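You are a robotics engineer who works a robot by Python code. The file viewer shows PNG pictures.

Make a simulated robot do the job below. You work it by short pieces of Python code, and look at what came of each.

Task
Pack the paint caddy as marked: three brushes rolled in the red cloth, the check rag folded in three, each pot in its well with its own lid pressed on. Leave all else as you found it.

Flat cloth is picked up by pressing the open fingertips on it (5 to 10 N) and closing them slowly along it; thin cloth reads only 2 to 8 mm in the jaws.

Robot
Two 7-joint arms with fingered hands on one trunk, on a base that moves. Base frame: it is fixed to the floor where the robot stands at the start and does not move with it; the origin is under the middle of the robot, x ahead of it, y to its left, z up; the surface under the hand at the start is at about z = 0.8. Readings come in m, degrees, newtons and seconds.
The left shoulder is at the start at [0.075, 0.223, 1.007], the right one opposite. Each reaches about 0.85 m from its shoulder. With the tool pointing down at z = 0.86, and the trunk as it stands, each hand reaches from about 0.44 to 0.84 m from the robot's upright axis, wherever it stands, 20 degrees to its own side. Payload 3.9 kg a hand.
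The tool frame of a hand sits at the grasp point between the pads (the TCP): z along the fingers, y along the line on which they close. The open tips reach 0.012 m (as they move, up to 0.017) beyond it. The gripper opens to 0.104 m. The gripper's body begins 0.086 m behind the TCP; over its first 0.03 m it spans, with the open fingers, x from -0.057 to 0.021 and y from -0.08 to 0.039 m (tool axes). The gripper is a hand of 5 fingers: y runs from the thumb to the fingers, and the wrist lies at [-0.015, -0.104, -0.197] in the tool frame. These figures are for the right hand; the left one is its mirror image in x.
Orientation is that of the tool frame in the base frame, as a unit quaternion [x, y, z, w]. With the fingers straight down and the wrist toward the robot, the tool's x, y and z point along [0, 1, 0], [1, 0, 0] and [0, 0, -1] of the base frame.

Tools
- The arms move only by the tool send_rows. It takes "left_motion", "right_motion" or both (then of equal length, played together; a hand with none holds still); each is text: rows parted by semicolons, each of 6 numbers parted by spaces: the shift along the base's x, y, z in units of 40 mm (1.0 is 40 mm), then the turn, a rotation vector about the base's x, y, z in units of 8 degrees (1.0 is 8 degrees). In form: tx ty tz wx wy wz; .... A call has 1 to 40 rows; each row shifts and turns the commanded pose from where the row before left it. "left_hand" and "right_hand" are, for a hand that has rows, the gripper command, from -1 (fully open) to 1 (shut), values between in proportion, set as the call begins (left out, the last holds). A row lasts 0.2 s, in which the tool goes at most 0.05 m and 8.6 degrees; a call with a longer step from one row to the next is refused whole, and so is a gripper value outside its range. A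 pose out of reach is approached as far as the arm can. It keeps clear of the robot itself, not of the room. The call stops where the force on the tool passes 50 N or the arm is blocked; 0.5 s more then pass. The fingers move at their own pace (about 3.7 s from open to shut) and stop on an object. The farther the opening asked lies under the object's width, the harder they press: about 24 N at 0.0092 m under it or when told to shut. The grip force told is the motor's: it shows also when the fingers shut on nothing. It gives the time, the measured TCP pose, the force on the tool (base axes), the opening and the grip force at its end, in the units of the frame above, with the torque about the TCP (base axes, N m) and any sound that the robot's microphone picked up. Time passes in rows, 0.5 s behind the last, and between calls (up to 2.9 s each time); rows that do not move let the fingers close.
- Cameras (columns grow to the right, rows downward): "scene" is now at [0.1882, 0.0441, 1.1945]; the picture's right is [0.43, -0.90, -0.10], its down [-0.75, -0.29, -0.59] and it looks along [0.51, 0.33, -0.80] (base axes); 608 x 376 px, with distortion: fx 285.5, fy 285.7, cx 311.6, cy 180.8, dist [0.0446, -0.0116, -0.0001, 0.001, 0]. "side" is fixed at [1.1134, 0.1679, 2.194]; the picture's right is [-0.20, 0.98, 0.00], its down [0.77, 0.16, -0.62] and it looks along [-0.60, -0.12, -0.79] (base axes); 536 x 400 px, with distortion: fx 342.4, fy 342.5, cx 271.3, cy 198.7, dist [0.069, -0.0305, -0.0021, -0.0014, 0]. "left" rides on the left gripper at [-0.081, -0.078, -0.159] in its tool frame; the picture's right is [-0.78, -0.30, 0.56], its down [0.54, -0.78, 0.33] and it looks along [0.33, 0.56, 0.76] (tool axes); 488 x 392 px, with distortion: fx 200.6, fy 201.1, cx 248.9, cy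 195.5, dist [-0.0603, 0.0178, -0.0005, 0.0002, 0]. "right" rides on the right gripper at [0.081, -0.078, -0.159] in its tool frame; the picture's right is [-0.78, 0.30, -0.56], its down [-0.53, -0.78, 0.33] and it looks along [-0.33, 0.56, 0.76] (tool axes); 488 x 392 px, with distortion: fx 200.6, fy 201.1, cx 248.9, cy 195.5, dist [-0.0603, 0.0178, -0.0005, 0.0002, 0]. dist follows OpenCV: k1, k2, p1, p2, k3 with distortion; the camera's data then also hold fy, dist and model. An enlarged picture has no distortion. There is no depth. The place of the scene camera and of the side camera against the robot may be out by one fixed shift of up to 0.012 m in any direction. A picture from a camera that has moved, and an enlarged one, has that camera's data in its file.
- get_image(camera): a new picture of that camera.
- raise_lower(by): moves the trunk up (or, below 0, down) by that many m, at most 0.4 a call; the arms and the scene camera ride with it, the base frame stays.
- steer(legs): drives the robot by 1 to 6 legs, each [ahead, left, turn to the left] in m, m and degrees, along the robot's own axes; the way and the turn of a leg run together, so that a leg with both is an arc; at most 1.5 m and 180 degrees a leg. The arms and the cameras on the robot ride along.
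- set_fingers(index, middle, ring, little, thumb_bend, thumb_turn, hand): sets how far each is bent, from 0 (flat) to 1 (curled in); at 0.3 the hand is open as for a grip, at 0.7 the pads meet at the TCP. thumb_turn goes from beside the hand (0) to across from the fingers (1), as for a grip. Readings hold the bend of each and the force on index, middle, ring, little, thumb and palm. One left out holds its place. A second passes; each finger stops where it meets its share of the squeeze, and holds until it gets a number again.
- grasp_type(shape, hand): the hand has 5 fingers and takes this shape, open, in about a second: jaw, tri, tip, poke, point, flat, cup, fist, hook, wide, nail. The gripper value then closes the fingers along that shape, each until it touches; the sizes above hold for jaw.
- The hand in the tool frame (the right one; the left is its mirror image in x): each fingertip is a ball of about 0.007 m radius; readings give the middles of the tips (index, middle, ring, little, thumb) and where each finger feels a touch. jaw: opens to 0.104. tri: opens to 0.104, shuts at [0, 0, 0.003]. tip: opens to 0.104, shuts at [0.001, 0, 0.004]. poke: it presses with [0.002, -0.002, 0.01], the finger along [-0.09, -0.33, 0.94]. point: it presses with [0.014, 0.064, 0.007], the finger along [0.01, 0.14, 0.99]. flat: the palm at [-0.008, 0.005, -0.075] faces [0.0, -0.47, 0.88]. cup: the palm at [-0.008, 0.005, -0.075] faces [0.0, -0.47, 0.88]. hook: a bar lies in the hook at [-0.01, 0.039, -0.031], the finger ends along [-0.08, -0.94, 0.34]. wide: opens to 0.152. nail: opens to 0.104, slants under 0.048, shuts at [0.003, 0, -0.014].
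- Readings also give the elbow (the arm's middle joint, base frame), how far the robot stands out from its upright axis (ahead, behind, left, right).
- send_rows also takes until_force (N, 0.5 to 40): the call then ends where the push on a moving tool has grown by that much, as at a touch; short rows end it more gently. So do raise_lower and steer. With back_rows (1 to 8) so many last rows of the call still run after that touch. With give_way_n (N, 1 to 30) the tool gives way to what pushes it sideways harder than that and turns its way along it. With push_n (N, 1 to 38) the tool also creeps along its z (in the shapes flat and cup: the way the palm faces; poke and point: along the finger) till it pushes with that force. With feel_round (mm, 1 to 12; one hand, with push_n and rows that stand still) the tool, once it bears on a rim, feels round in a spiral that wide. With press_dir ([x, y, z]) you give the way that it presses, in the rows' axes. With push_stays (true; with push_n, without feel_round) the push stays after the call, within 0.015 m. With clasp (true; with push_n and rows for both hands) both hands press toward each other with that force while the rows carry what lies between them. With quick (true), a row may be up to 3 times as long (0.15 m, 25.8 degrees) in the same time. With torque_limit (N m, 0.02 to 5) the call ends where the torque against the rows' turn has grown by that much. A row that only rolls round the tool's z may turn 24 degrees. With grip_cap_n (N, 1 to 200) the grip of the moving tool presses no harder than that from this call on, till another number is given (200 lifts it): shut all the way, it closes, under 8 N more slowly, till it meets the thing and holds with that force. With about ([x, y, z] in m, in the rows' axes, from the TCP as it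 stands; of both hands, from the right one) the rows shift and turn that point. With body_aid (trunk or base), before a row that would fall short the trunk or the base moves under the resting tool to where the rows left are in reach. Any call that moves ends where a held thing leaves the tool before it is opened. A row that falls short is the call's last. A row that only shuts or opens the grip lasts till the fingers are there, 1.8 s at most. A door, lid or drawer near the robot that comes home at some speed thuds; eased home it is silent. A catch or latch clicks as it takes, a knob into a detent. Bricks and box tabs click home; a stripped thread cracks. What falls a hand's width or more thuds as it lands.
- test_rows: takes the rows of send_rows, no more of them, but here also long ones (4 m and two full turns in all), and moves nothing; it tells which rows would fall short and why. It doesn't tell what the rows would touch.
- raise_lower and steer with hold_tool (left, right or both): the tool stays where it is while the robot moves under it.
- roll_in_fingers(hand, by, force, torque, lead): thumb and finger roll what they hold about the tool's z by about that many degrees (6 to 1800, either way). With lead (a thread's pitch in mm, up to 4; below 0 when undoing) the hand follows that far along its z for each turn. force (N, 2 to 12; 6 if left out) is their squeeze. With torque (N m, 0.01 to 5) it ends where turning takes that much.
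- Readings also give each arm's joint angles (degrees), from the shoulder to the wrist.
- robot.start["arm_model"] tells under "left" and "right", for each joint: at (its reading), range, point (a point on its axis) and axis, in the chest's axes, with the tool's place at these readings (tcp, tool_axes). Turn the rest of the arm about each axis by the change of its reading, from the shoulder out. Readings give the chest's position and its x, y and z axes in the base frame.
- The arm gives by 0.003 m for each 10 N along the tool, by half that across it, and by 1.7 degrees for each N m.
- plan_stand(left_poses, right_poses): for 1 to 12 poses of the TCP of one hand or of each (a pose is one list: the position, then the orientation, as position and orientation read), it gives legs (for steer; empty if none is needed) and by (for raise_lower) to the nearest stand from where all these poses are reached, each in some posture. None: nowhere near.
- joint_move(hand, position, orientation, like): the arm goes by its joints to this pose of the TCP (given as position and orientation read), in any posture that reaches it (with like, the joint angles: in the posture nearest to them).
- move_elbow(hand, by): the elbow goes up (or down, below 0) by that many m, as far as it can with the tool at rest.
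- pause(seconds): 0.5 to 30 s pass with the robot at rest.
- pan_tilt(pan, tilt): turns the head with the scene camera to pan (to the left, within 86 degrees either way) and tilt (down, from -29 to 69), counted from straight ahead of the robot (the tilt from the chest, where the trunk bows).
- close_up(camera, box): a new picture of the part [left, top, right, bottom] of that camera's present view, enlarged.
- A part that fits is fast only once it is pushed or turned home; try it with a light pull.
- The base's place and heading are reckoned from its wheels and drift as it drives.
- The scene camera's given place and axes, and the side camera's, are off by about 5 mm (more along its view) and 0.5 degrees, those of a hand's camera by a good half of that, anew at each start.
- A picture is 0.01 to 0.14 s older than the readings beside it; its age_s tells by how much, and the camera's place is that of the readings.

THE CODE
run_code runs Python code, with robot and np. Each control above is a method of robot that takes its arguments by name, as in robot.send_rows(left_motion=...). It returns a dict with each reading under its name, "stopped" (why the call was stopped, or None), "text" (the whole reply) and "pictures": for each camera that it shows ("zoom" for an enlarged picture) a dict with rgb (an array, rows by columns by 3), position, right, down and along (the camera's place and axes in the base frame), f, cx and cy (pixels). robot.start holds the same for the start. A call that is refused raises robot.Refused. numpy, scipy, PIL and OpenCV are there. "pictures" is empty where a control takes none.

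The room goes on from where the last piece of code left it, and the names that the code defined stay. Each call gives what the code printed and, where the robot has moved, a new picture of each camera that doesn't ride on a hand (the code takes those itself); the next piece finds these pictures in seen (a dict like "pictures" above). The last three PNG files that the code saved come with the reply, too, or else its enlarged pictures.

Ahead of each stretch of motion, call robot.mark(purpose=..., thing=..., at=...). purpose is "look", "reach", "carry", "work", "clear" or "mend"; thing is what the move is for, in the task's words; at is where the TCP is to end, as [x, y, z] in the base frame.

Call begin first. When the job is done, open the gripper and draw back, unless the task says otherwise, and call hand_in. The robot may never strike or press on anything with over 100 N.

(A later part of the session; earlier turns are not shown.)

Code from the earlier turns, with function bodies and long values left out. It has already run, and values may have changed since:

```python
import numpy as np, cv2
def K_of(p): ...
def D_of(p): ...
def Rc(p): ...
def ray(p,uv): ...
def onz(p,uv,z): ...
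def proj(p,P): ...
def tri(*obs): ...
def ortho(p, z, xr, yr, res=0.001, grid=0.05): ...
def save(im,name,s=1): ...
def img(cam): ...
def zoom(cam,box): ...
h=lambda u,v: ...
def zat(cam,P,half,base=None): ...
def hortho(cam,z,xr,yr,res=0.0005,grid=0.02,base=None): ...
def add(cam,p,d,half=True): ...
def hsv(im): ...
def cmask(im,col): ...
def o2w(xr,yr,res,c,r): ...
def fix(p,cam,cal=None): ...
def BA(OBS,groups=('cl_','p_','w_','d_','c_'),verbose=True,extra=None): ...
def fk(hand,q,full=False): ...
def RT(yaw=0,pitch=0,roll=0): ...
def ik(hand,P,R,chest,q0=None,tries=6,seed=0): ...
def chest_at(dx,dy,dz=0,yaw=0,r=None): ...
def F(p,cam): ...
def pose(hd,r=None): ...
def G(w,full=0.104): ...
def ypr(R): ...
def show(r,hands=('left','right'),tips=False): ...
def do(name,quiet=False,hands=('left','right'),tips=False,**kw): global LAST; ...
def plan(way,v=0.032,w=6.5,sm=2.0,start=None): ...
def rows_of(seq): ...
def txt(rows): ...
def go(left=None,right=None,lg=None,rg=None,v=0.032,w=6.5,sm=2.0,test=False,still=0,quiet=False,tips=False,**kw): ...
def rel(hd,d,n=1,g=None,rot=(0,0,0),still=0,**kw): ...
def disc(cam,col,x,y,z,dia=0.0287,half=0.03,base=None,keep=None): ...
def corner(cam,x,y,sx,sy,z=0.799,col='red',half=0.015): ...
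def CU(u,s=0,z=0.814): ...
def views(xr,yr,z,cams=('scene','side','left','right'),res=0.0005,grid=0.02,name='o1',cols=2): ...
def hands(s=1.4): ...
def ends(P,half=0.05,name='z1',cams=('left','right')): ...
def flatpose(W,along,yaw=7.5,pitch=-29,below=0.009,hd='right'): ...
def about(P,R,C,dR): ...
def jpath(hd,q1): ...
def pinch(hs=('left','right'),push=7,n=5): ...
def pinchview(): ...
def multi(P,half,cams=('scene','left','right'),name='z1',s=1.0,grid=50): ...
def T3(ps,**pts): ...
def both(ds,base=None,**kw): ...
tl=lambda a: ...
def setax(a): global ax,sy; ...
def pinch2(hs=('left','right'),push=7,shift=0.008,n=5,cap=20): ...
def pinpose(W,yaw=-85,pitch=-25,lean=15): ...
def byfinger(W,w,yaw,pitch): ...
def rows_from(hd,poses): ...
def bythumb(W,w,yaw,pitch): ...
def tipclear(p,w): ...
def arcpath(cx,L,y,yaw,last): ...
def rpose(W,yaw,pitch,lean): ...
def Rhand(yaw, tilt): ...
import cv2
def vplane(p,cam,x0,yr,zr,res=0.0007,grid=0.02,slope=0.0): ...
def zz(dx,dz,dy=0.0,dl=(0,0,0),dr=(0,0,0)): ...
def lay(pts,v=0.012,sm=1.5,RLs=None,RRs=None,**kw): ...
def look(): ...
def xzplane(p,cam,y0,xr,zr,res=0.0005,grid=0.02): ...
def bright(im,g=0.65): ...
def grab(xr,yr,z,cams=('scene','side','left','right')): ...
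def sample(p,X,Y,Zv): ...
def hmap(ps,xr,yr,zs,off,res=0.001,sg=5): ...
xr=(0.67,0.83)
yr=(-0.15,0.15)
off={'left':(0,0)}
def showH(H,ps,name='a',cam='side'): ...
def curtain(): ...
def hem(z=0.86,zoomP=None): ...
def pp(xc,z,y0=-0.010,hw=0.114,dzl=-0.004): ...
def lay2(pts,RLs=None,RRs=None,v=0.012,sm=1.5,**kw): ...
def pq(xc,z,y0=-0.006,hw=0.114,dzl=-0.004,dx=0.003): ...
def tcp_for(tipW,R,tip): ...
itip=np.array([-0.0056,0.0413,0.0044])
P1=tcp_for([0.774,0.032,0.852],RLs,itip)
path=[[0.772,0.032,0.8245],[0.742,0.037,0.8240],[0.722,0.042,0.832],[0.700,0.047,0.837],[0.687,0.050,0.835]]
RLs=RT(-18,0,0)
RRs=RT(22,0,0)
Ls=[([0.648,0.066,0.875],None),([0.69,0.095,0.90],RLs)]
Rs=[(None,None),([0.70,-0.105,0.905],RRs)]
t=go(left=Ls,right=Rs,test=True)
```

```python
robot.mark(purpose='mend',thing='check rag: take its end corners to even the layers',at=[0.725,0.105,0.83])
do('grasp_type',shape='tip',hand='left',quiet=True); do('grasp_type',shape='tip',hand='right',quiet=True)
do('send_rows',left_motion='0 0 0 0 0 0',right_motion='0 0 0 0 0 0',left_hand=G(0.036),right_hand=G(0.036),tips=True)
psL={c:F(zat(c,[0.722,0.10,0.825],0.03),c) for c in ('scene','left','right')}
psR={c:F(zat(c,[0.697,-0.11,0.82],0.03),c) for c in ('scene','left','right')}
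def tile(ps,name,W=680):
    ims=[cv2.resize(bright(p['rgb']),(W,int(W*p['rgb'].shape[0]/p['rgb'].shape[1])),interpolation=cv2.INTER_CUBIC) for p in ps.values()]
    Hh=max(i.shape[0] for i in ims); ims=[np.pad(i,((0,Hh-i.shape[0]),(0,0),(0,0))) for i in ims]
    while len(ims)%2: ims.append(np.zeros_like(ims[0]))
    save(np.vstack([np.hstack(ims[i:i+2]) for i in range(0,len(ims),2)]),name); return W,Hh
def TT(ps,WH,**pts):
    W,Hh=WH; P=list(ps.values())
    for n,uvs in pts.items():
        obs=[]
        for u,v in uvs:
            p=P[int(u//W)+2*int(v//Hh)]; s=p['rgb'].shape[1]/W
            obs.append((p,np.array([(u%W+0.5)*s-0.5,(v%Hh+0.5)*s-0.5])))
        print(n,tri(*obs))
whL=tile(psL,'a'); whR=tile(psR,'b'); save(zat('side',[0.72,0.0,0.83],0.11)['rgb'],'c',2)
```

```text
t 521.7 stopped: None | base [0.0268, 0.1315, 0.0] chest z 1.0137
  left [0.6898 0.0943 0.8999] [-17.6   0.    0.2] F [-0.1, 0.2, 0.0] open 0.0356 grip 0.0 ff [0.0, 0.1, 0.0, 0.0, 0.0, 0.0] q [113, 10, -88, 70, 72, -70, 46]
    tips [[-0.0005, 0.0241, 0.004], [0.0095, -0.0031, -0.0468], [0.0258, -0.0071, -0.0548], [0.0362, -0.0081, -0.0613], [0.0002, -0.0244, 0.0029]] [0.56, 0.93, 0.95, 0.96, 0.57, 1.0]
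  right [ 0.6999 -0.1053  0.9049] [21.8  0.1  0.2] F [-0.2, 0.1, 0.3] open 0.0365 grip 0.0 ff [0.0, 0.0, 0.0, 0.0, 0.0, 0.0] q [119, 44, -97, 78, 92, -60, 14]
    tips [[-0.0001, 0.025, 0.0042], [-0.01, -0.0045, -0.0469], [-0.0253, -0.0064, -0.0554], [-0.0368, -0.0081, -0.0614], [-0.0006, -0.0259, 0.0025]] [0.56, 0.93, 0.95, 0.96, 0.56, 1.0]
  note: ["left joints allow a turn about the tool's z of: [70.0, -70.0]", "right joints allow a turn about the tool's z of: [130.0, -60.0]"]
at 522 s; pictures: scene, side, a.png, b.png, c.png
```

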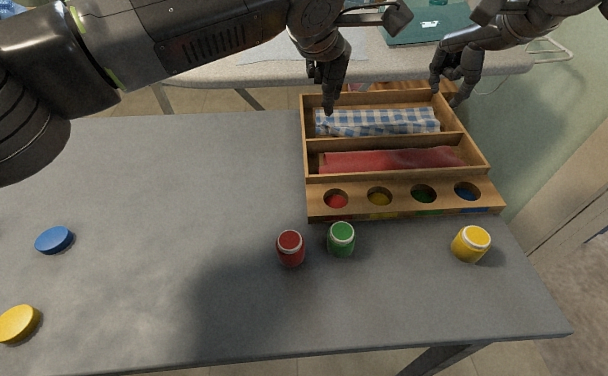

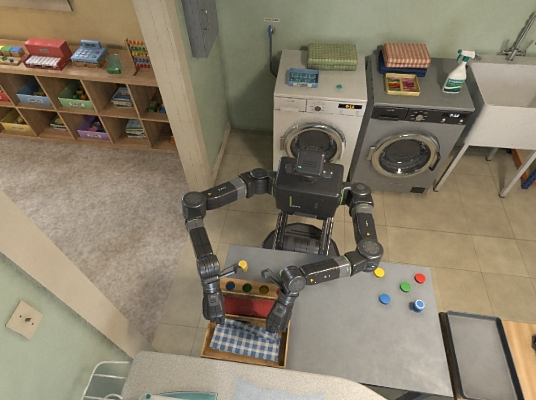

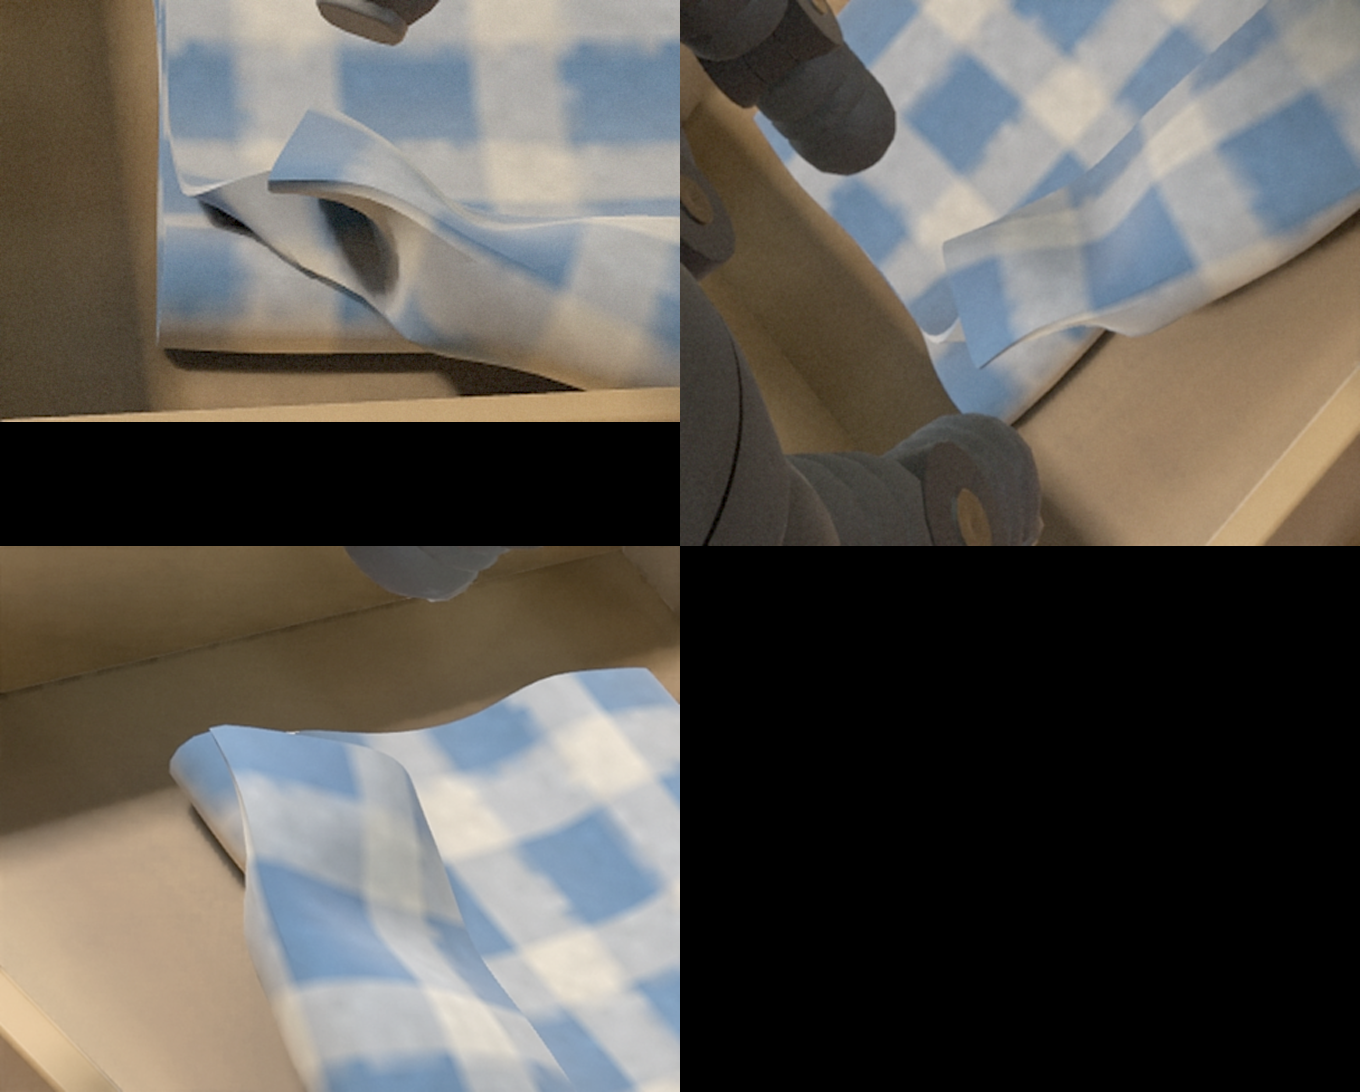

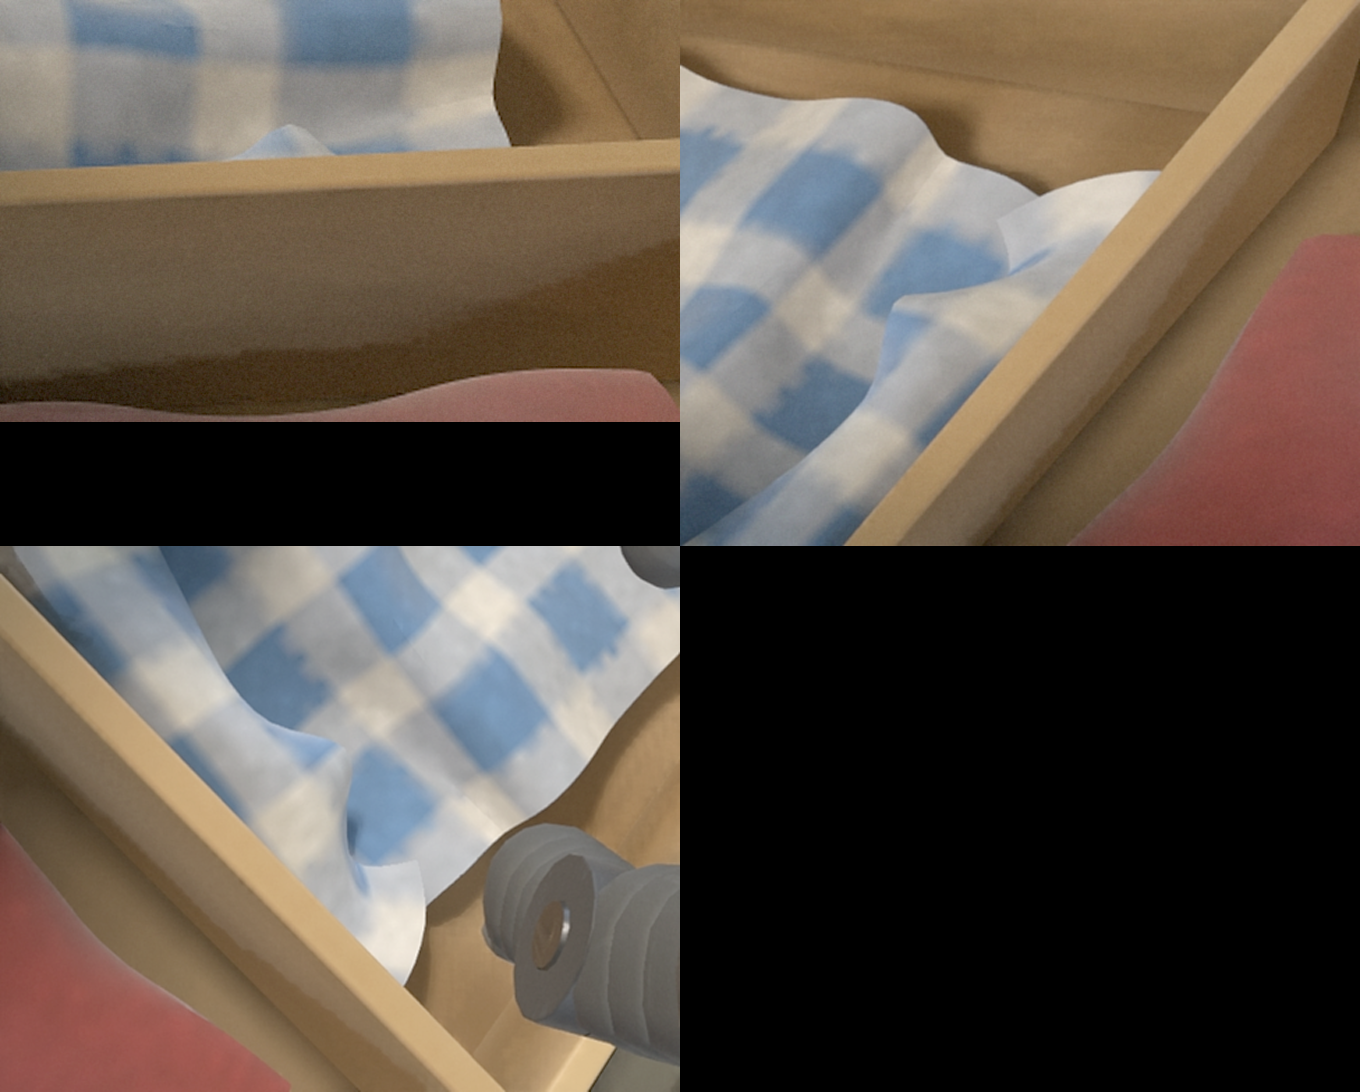

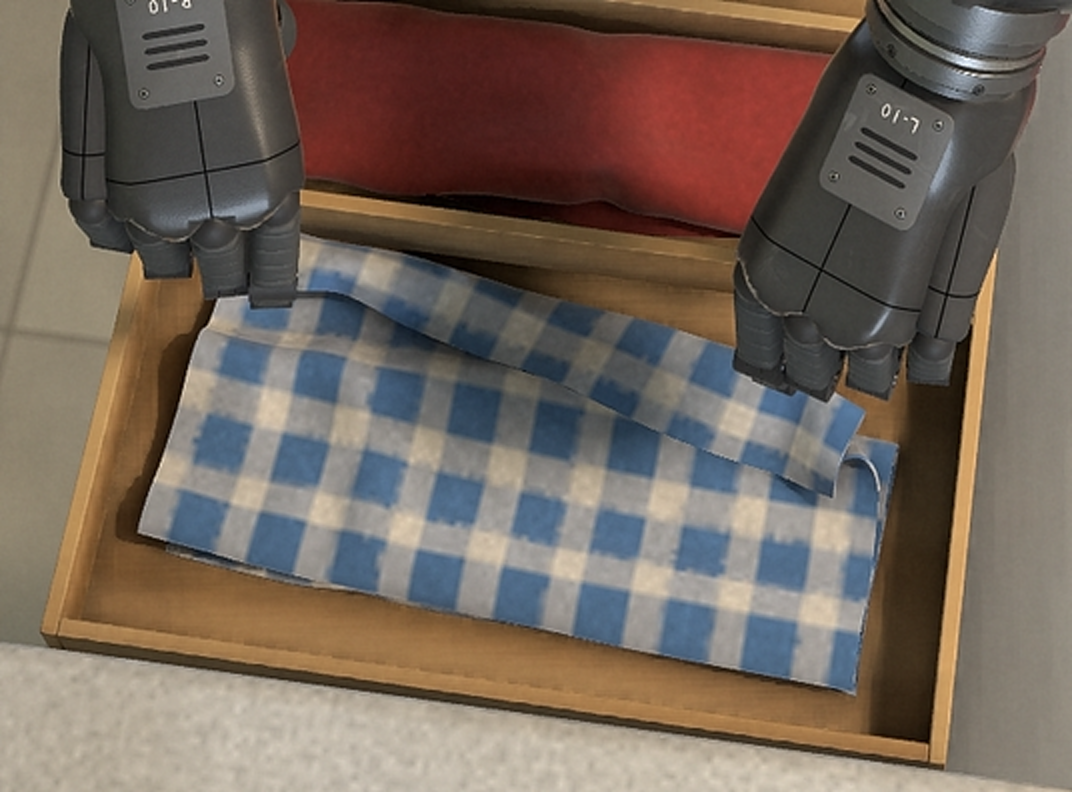

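```python
TT(psL,whL,corner=[(310,110),(945,243),(405,770)],corner2=[(310,110),(945,243)],tabN=[(270,188),(980,367),(210,729)],edge2=[(470,215),(1070,187),(462,922)],base=[(405,338),(1140,335),(247,915)],loopL=[(160,345),(1005,425),(172,768)])
TT(psR,whR,peak=[(290,125),(897,302),(342,746)],corner=[(997,221),(418,860)],dip=[(1008,272),(357,864)],kink=[(497,95),(945,157),(500,838)])
```

```text
corner (array([0.7342, 0.1069, 0.8236]), [0.0003, 0.0008, 0.0006])
corner2 (array([0.7325, 0.1068, 0.825 ]), [0.0002, 0.0002])
tabN (array([0.7091, 0.113 , 0.8317]), [0.0006, 0.0004, 0.0009])
edge2 (array([0.7308, 0.087 , 0.811 ]), [0.0009, 0.0007, 0.0014])
base (array([0.7024, 0.0955, 0.814 ]), [0.0005, 0.0017, 0.0016])
loopL (array([0.7117, 0.1254, 0.8061]), [0.0008, 0.0016, 0.0019])
peak (array([ 0.704 , -0.1001,  0.8194]), [0.0002, 0.0004, 0.0004])
corner (array([ 0.706 , -0.1258,  0.8085]), [0.0004, 0.0004])
dip (array([ 0.6983, -0.1187,  0.8069]), [0.0, 0.0])
kink (array([ 0.7201, -0.1333,  0.8109]), [0.0003, 0.0005, 0.0005])
at 522 s; pictures: none, as the robot has not moved
```

```python
RLp=RT(-12,12,0)
Ls=[([0.722,0.102,0.865],RLp),([0.7225,0.102,0.8305],RLp)]
Rs=[([0.69,-0.14,0.93],RT(22,-8,8)),([0.68,-0.16,0.96],RT(22,-12,20))]
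t=go(left=Ls,right=Rs,test=True)
if 'every row is in reach' in str(t):
    go(left=Ls,right=Rs,v=[0.016,0.011],sm=1.5)
    psL={c:F(zat(c,[0.722,0.10,0.828],0.03),c) for c in ('scene','left','right')}; tile(psL,'a')
```

```text
6 rows: every row is in reach
left fingertips at the last pose, as now bent (base frame): [[0.745, 0.098, 0.821], [0.731, 0.11, 0.877], [0.732, 0.126, 0.885], [0.735, 0.137, 0.891], [0.698, 0.108, 0.832]]
right fingertips at the last pose, as now bent (base frame): [[0.703, -0.149, 0.962], [0.677, -0.187, 0.999], [0.681, -0.205, 1.001], [0.685, -0.218, 1.002], [0.656, -0.168, 0.952]]
t 523.7 stopped: None | base [0.0268, 0.1315, 0.0] chest z 1.0134
  left [0.7228 0.1021 0.8303] [-12.2  12.   -0.3] F [0.1, -0.1, -0.4] open 0.0357 grip 0.0 ff [0.1, 0.1, 0.1, 0.0, 0.0, 0.0] q [108, -1, -90, 42, 80, -72, 33]
  right [ 0.6797 -0.1602  0.9597] [ 22.1 -12.1  19.7] F [-0.2, -0.1, -0.1] open 0.0368 grip 0.2 ff [0.1, 0.0, 0.0, 0.0, 0.0, 0.0] q [114, 58, -86, 76, 115, -56, -4]
  note: ["left joints allow a turn about the tool's z of: [40.0, -30.0]", "right joints allow a turn about the tool's z of: [140.0, -60.0]"]
at 524 s; pictures: scene, side, a.png
```

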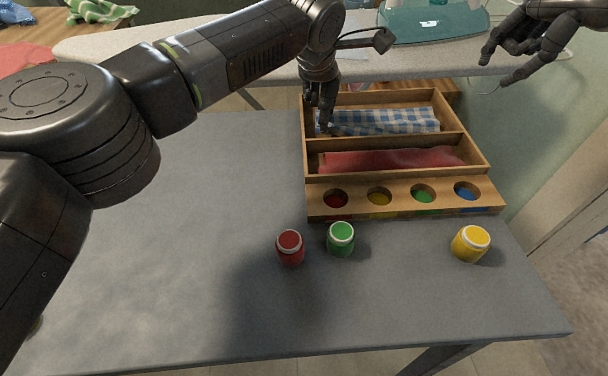

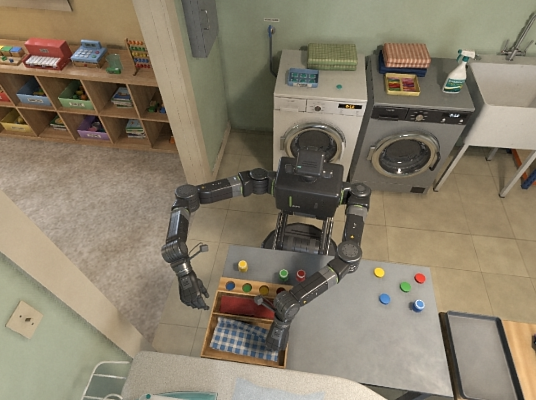

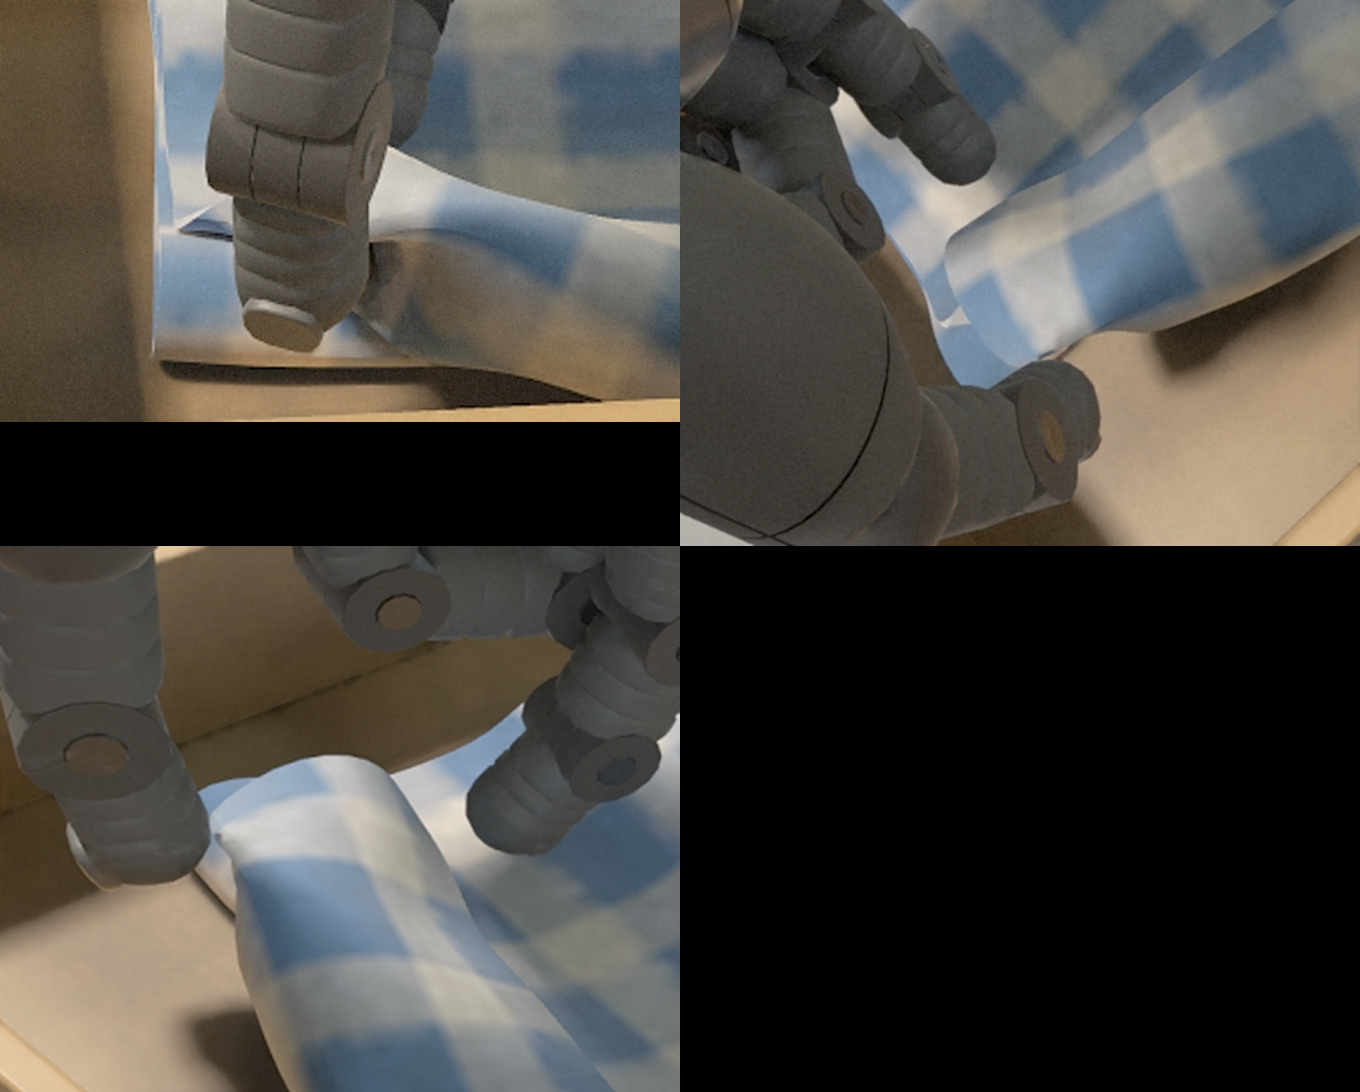

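```python
go(left=[([0.7215,0.1015,0.8285],RT(-12,14,0))],v=0.006,sm=1,quiet=True)
do('send_rows',left_motion='0 0 0 0 0 0',left_hand=1,grip_cap_n=20,hands=('left',),tips=True)
go(left=[([0.722,0.103,0.875],RT(-12,5,0))],v=0.014,sm=1.5)
psL={c:F(zat(c,[0.722,0.09,0.85],0.045),c) for c in ('scene','left','right')}; psL['side']=F(zat('side',[0.72,0.0,0.83],0.11),'side'); tile(psL,'a')
```

```text
t 527.2 stopped: None | base [0.0268, 0.1315, 0.0] chest z 1.0134
  left [0.7215 0.1019 0.8288] [-12.1  13.8   0.3] F [-0.2, -0.3, -0.2] open 0.0 grip 19.5 ff [0.1, 0.0, 0.0, 0.0, 0.0, 0.0] q [108, -3, -90, 39, 81, -73, 31]
    tips [[-0.0017, 0.0065, 0.0062], [0.0089, -0.0044, -0.0529], [0.0255, -0.0068, -0.0611], [0.036, -0.0076, -0.0657], [0.0, -0.0071, 0.0053]] [0.66, 0.97, 0.99, 1.0, 0.7, 1.0]
  note: ["left joints allow a turn about the tool's z of: [30.0, -30.0]"]
t 528.6 stopped: None | base [0.0268, 0.1315, 0.0] chest z 1.0133
  left [0.7217 0.1034 0.8745] [-12.2   5.3  -0.3] F [0.1, -0.1, 0.0] open 0.0 grip 19.8 ff [0.0, 0.0, 0.1, 0.0, 0.0, 0.0] q [111, 4, -90, 54, 76, -70, 40]
  note: ["left joints allow a turn about the tool's z of: [50.0, -50.0]"]
at 529 s; pictures: scene, side, a.png
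```

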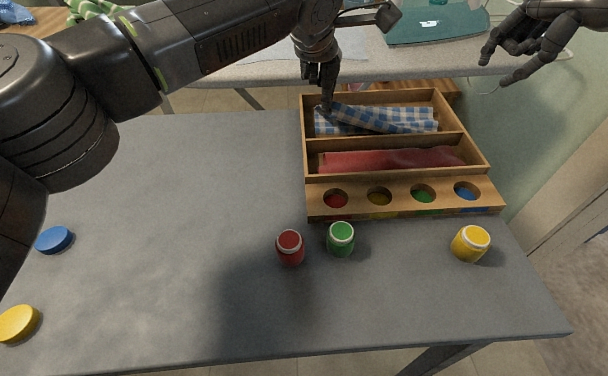

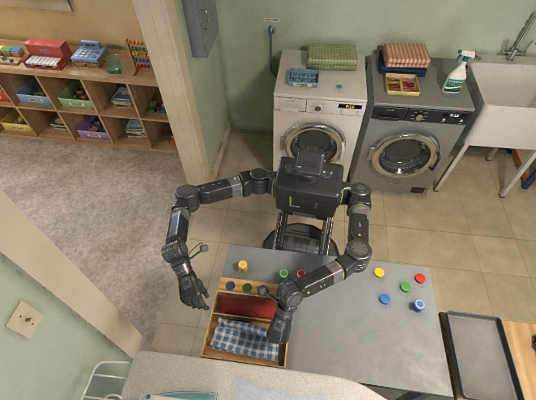

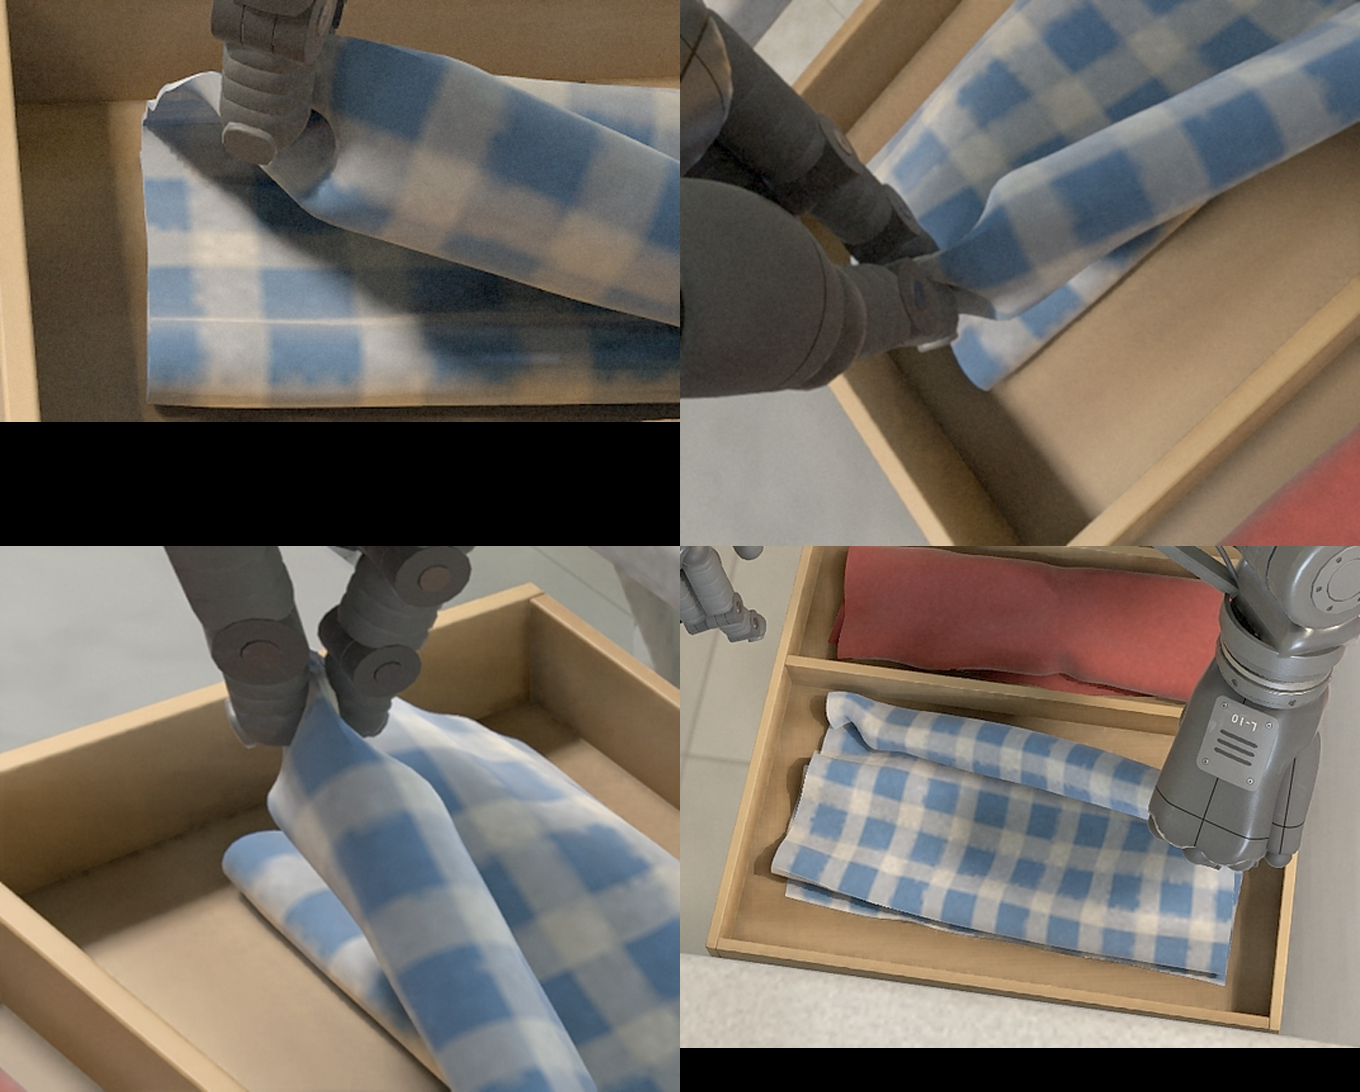

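```python
psR={c:F(zat(c,[0.703,-0.11,0.82],0.03),c) for c in ('scene','left','right','side')}; whR=tile(psR,'a')
```

```text
at 529 s; pictures: a.png
```

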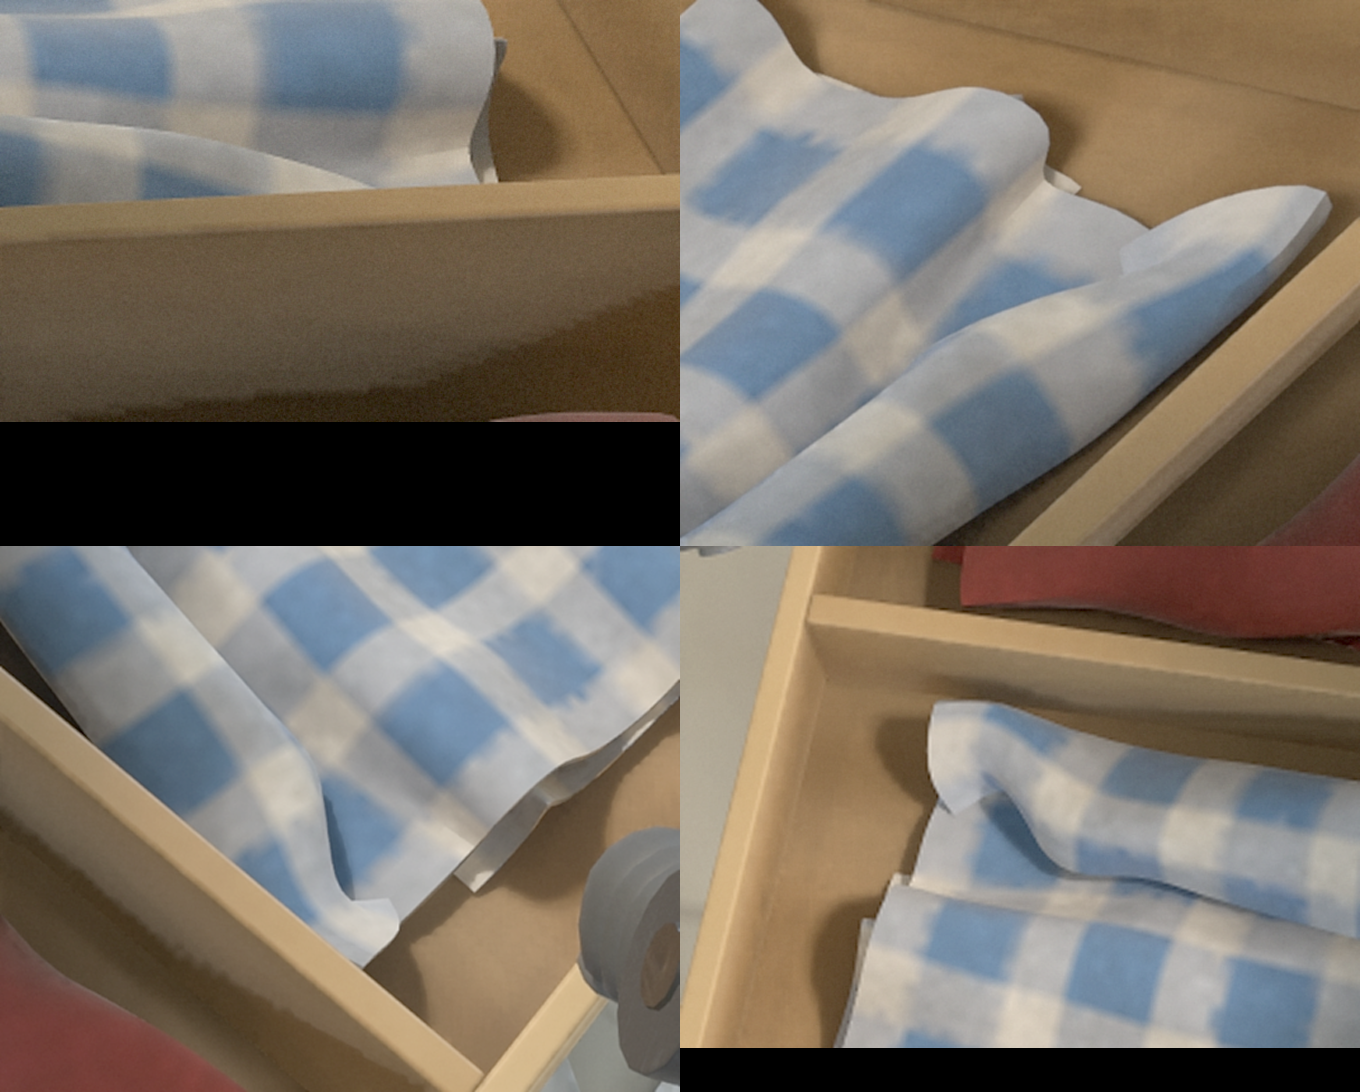

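```python
TT(psR,whR,corner=[(1122,248),(388,899),(950,813)],tubeN=[(1326,193),(935,703)],fold1=[(1080,190),(477,891),(892,875)],top=[(985,325),(300,740),(1060,868)])
def toolplane(cam,hd,x0=0.0,yr=(-0.09,0.08),zr=(-0.09,0.02),res=0.00025,p=None):
    P,R=pose(hd); ys=np.arange(yr[0],yr[1],res); zs=np.arange(zr[0],zr[1],res); Yt,Zt=np.meshgrid(ys,zs)
    W=P+R.apply(np.c_[np.full(Yt.size,x0),Yt.ravel(),Zt.ravel()])
    p=p or F(zat(cam,W[::997],0.003),cam); uv=proj(p,W).astype(np.float32)
    im=bright(cv2.remap(p['rgb'],uv[:,0].reshape(Yt.shape),uv[:,1].reshape(Yt.shape),cv2.INTER_CUBIC)).copy()
    for y in np.arange(-0.08,0.081,0.01):
        c=int((y-yr[0])/res); cv2.line(im,(c,0),(c,im.shape[0]),(200,200,200),1); cv2.putText(im,'%d'%round(y*1000),(c+1,12),0,0.4,(0,255,255),1)
    for z in np.arange(-0.08,0.021,0.01):
        c=int((z-zr[0])/res); cv2.line(im,(0,c),(im.shape[1],c),(200,200,200),1); cv2.putText(im,'%d'%round(z*1000),(0,c-1),0,0.4,(255,255,0),1)
    return im
save(np.hstack([toolplane('left','right'),toolplane('right','right')]),'a')
```

```text
corner (array([ 0.7044, -0.1248,  0.8067]), [0.0012, 0.0022, 0.0029])
tubeN (array([ 0.6878, -0.1348,  0.8156]), [0.0001, 0.0001])
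fold1 (array([ 0.7174, -0.1336,  0.8029]), [0.0013, 0.0021, 0.0026])
top (array([ 0.7097, -0.0986,  0.8156]), [0.004, 0.0041, 0.005])
Traceback (most recent call last):
  File "code188", line 13, in <module>
    save(np.hstack([toolplane('left','right'),toolplane('right','right')]),'a')
                    ~~~~~~~~~^^^^^^^^^^^^^^^^
  File "code188", line 6, in toolplane
    p=p or F(zat(cam,W[::997],0.003),cam); uv=proj(p,W).astype(np.float32)
             ~~~^^^^^^^^^^^^^^^^^^^^
  File "code5", line 9, in zat
    l,t=np.clip(uv.min(0),0,[W-20,H-20]); r,b_=np.clip(uv.max(0),[l+16,t+16],[W,H])
                ~~~~~~^^^
ValueError: zero-size array to reduction operation minimum which has no identity
at 529 s; pictures: none, as the robot has not moved
```

```python
save(np.hstack([toolplane('right','right'),toolplane('left','left')]),'a')
```

```text
at 529 s; pictures: a.png
```

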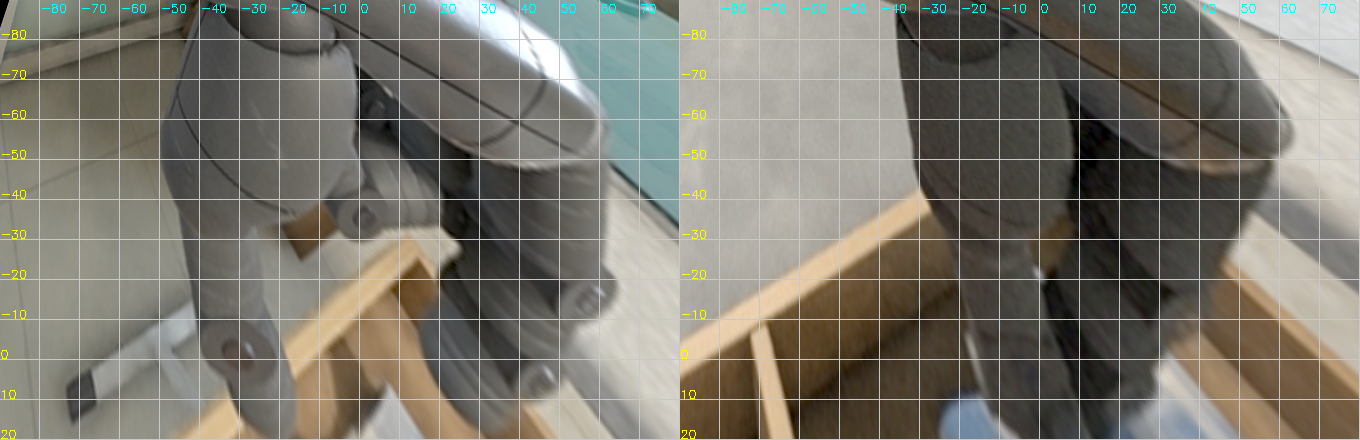

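```python
wayL=[([0.728,0.085,0.97],RT(-12,-8,-5)),([0.728,0.055,1.09],RT(-15,-20,-5)),([0.725,0.05,1.195],RT(-20,-26,-5))]
wayR=[([0.68,-0.16,0.97],RT(20,-12,25)),([0.68,-0.155,0.99],RT(18,-12,30)),([0.68,-0.15,1.01],RT(15,-12,35))]
t=go(left=wayL,right=wayR,test=True)
robot.mark(purpose='mend',thing='check rag: lift it by the corner to lay it again',at=wayL[-1][0])
if 'every row is in reach' in str(t):
    go(left=wayL,right=wayR,v=0.02,sm=2,still=3,rg=G(0.04))
    ps4={c:F(zat(c,[[0.72,0.03,0.88],[0.72,0.03,1.03]],0.065),c) for c in ('scene','left','right','side')}; wh=tile(ps4,'a')
```

```text
13 rows: every row is in reach
left fingertips at the last pose, as now bent (base frame): [[0.732, 0.045, 1.194], [0.704, 0.072, 1.247], [0.705, 0.089, 1.25], [0.706, 0.102, 1.253], [0.721, 0.05, 1.188]]
right fingertips at the last pose, as now bent (base frame): [[0.704, -0.141, 1.013], [0.679, -0.186, 1.042], [0.681, -0.203, 1.039], [0.684, -0.216, 1.037], [0.656, -0.154, 1.003]]
t 533.1 stopped: None | base [0.0268, 0.1315, 0.0] chest z 1.0125
  left [0.7249 0.0489 1.1951] [-20.  -26.   -4.7] F [0.0, 0.6, -0.3] open 0.0 grip 19.6 ff [0.1, 0.0, 0.1, 0.0, 0.0, 0.1] q [134, 0, -77, 44, 76, -62, 32]
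  right [ 0.6801 -0.1504  1.0108] [ 15.  -11.7  35.1] F [-0.5, -0.2, -0.2] open 0.0398 grip 0.1 ff [0.0, 0.0, 0.1, 0.0, 0.0, 0.0] q [114, 57, -81, 70, 123, -59, 4]
  note: ["left joints allow a turn about the tool's z of: [30.0, -40.0]", "right joints allow a turn about the tool's z of: [120.0, -50.0]"]
at 535 s; pictures: scene, side, a.png
```

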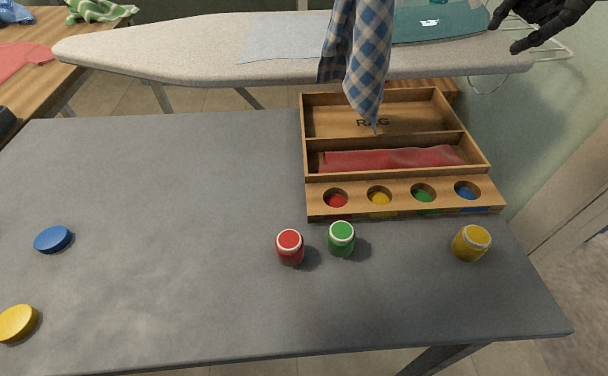

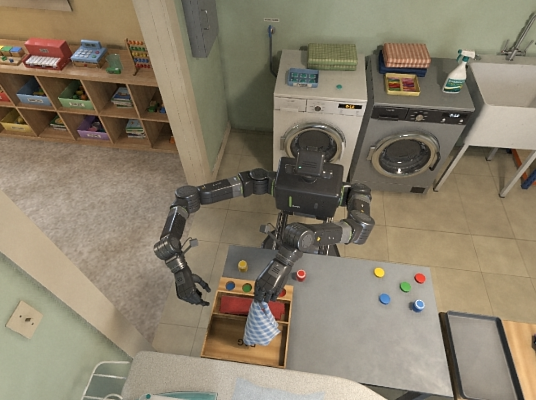

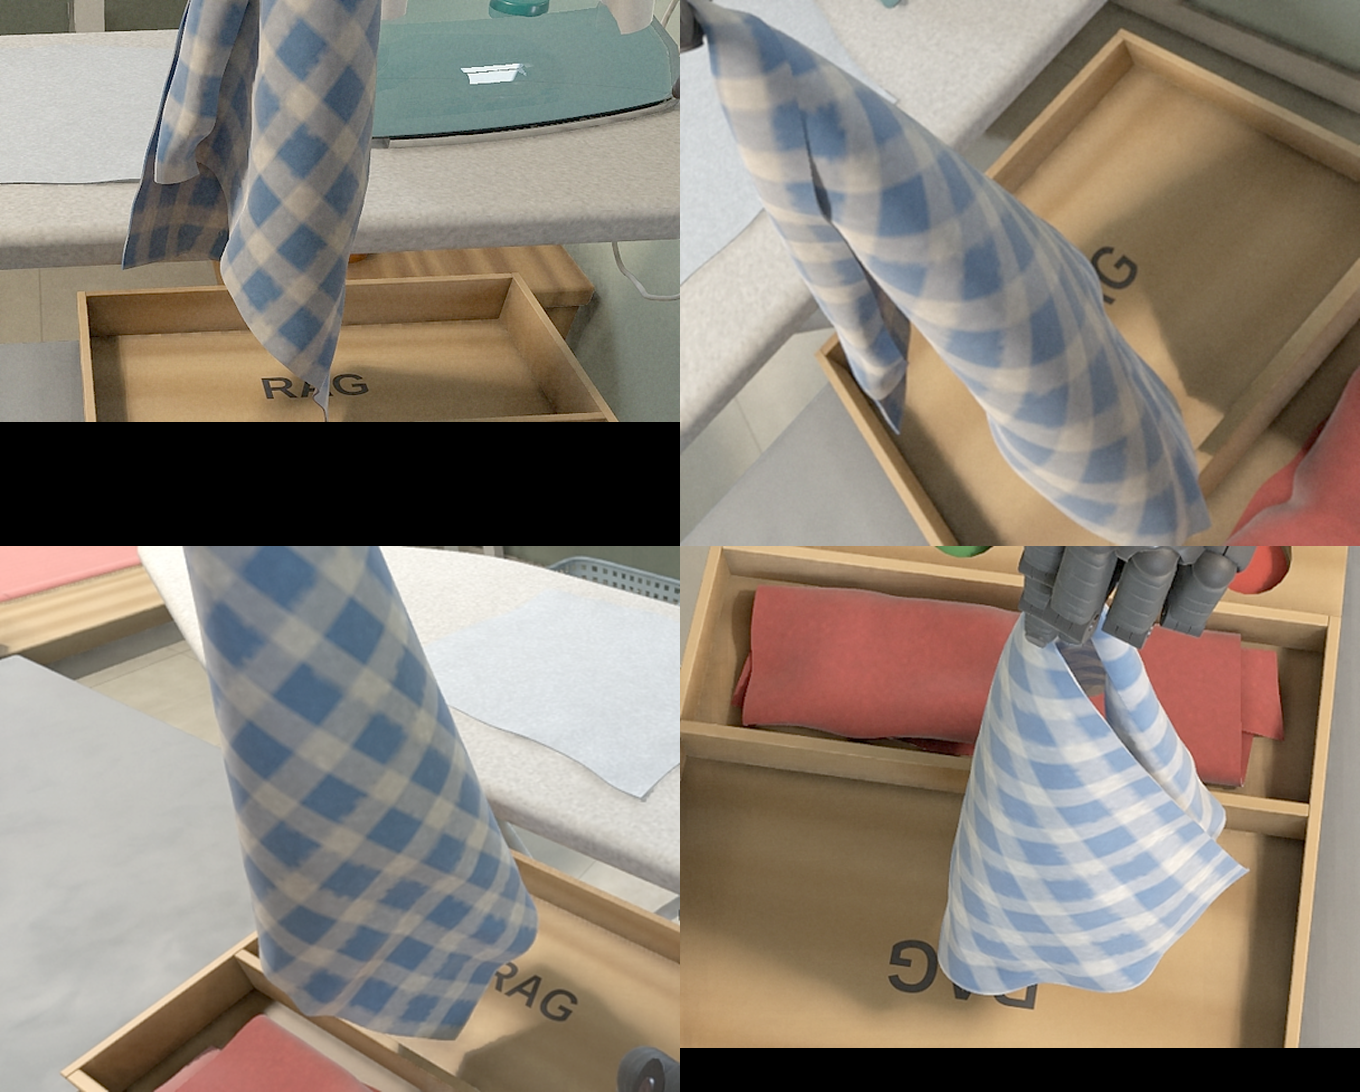

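```python
print(pose('left')[0],pose('right')[0])
ps4={c:F(zat(c,[[0.725,0.095,0.89],[0.725,0.095,1.01]],0.04),c) for c in ('scene','left','side')}
ps4['right']=F(zat('right',[[0.72,0.03,0.85],[0.72,0.03,1.15]],0.065),'right')
wh=tile(ps4,'a')
```

```text
[0.7249 0.0489 1.1951] [ 0.6801 -0.1504  1.0108]
at 536 s; pictures: a.png
```

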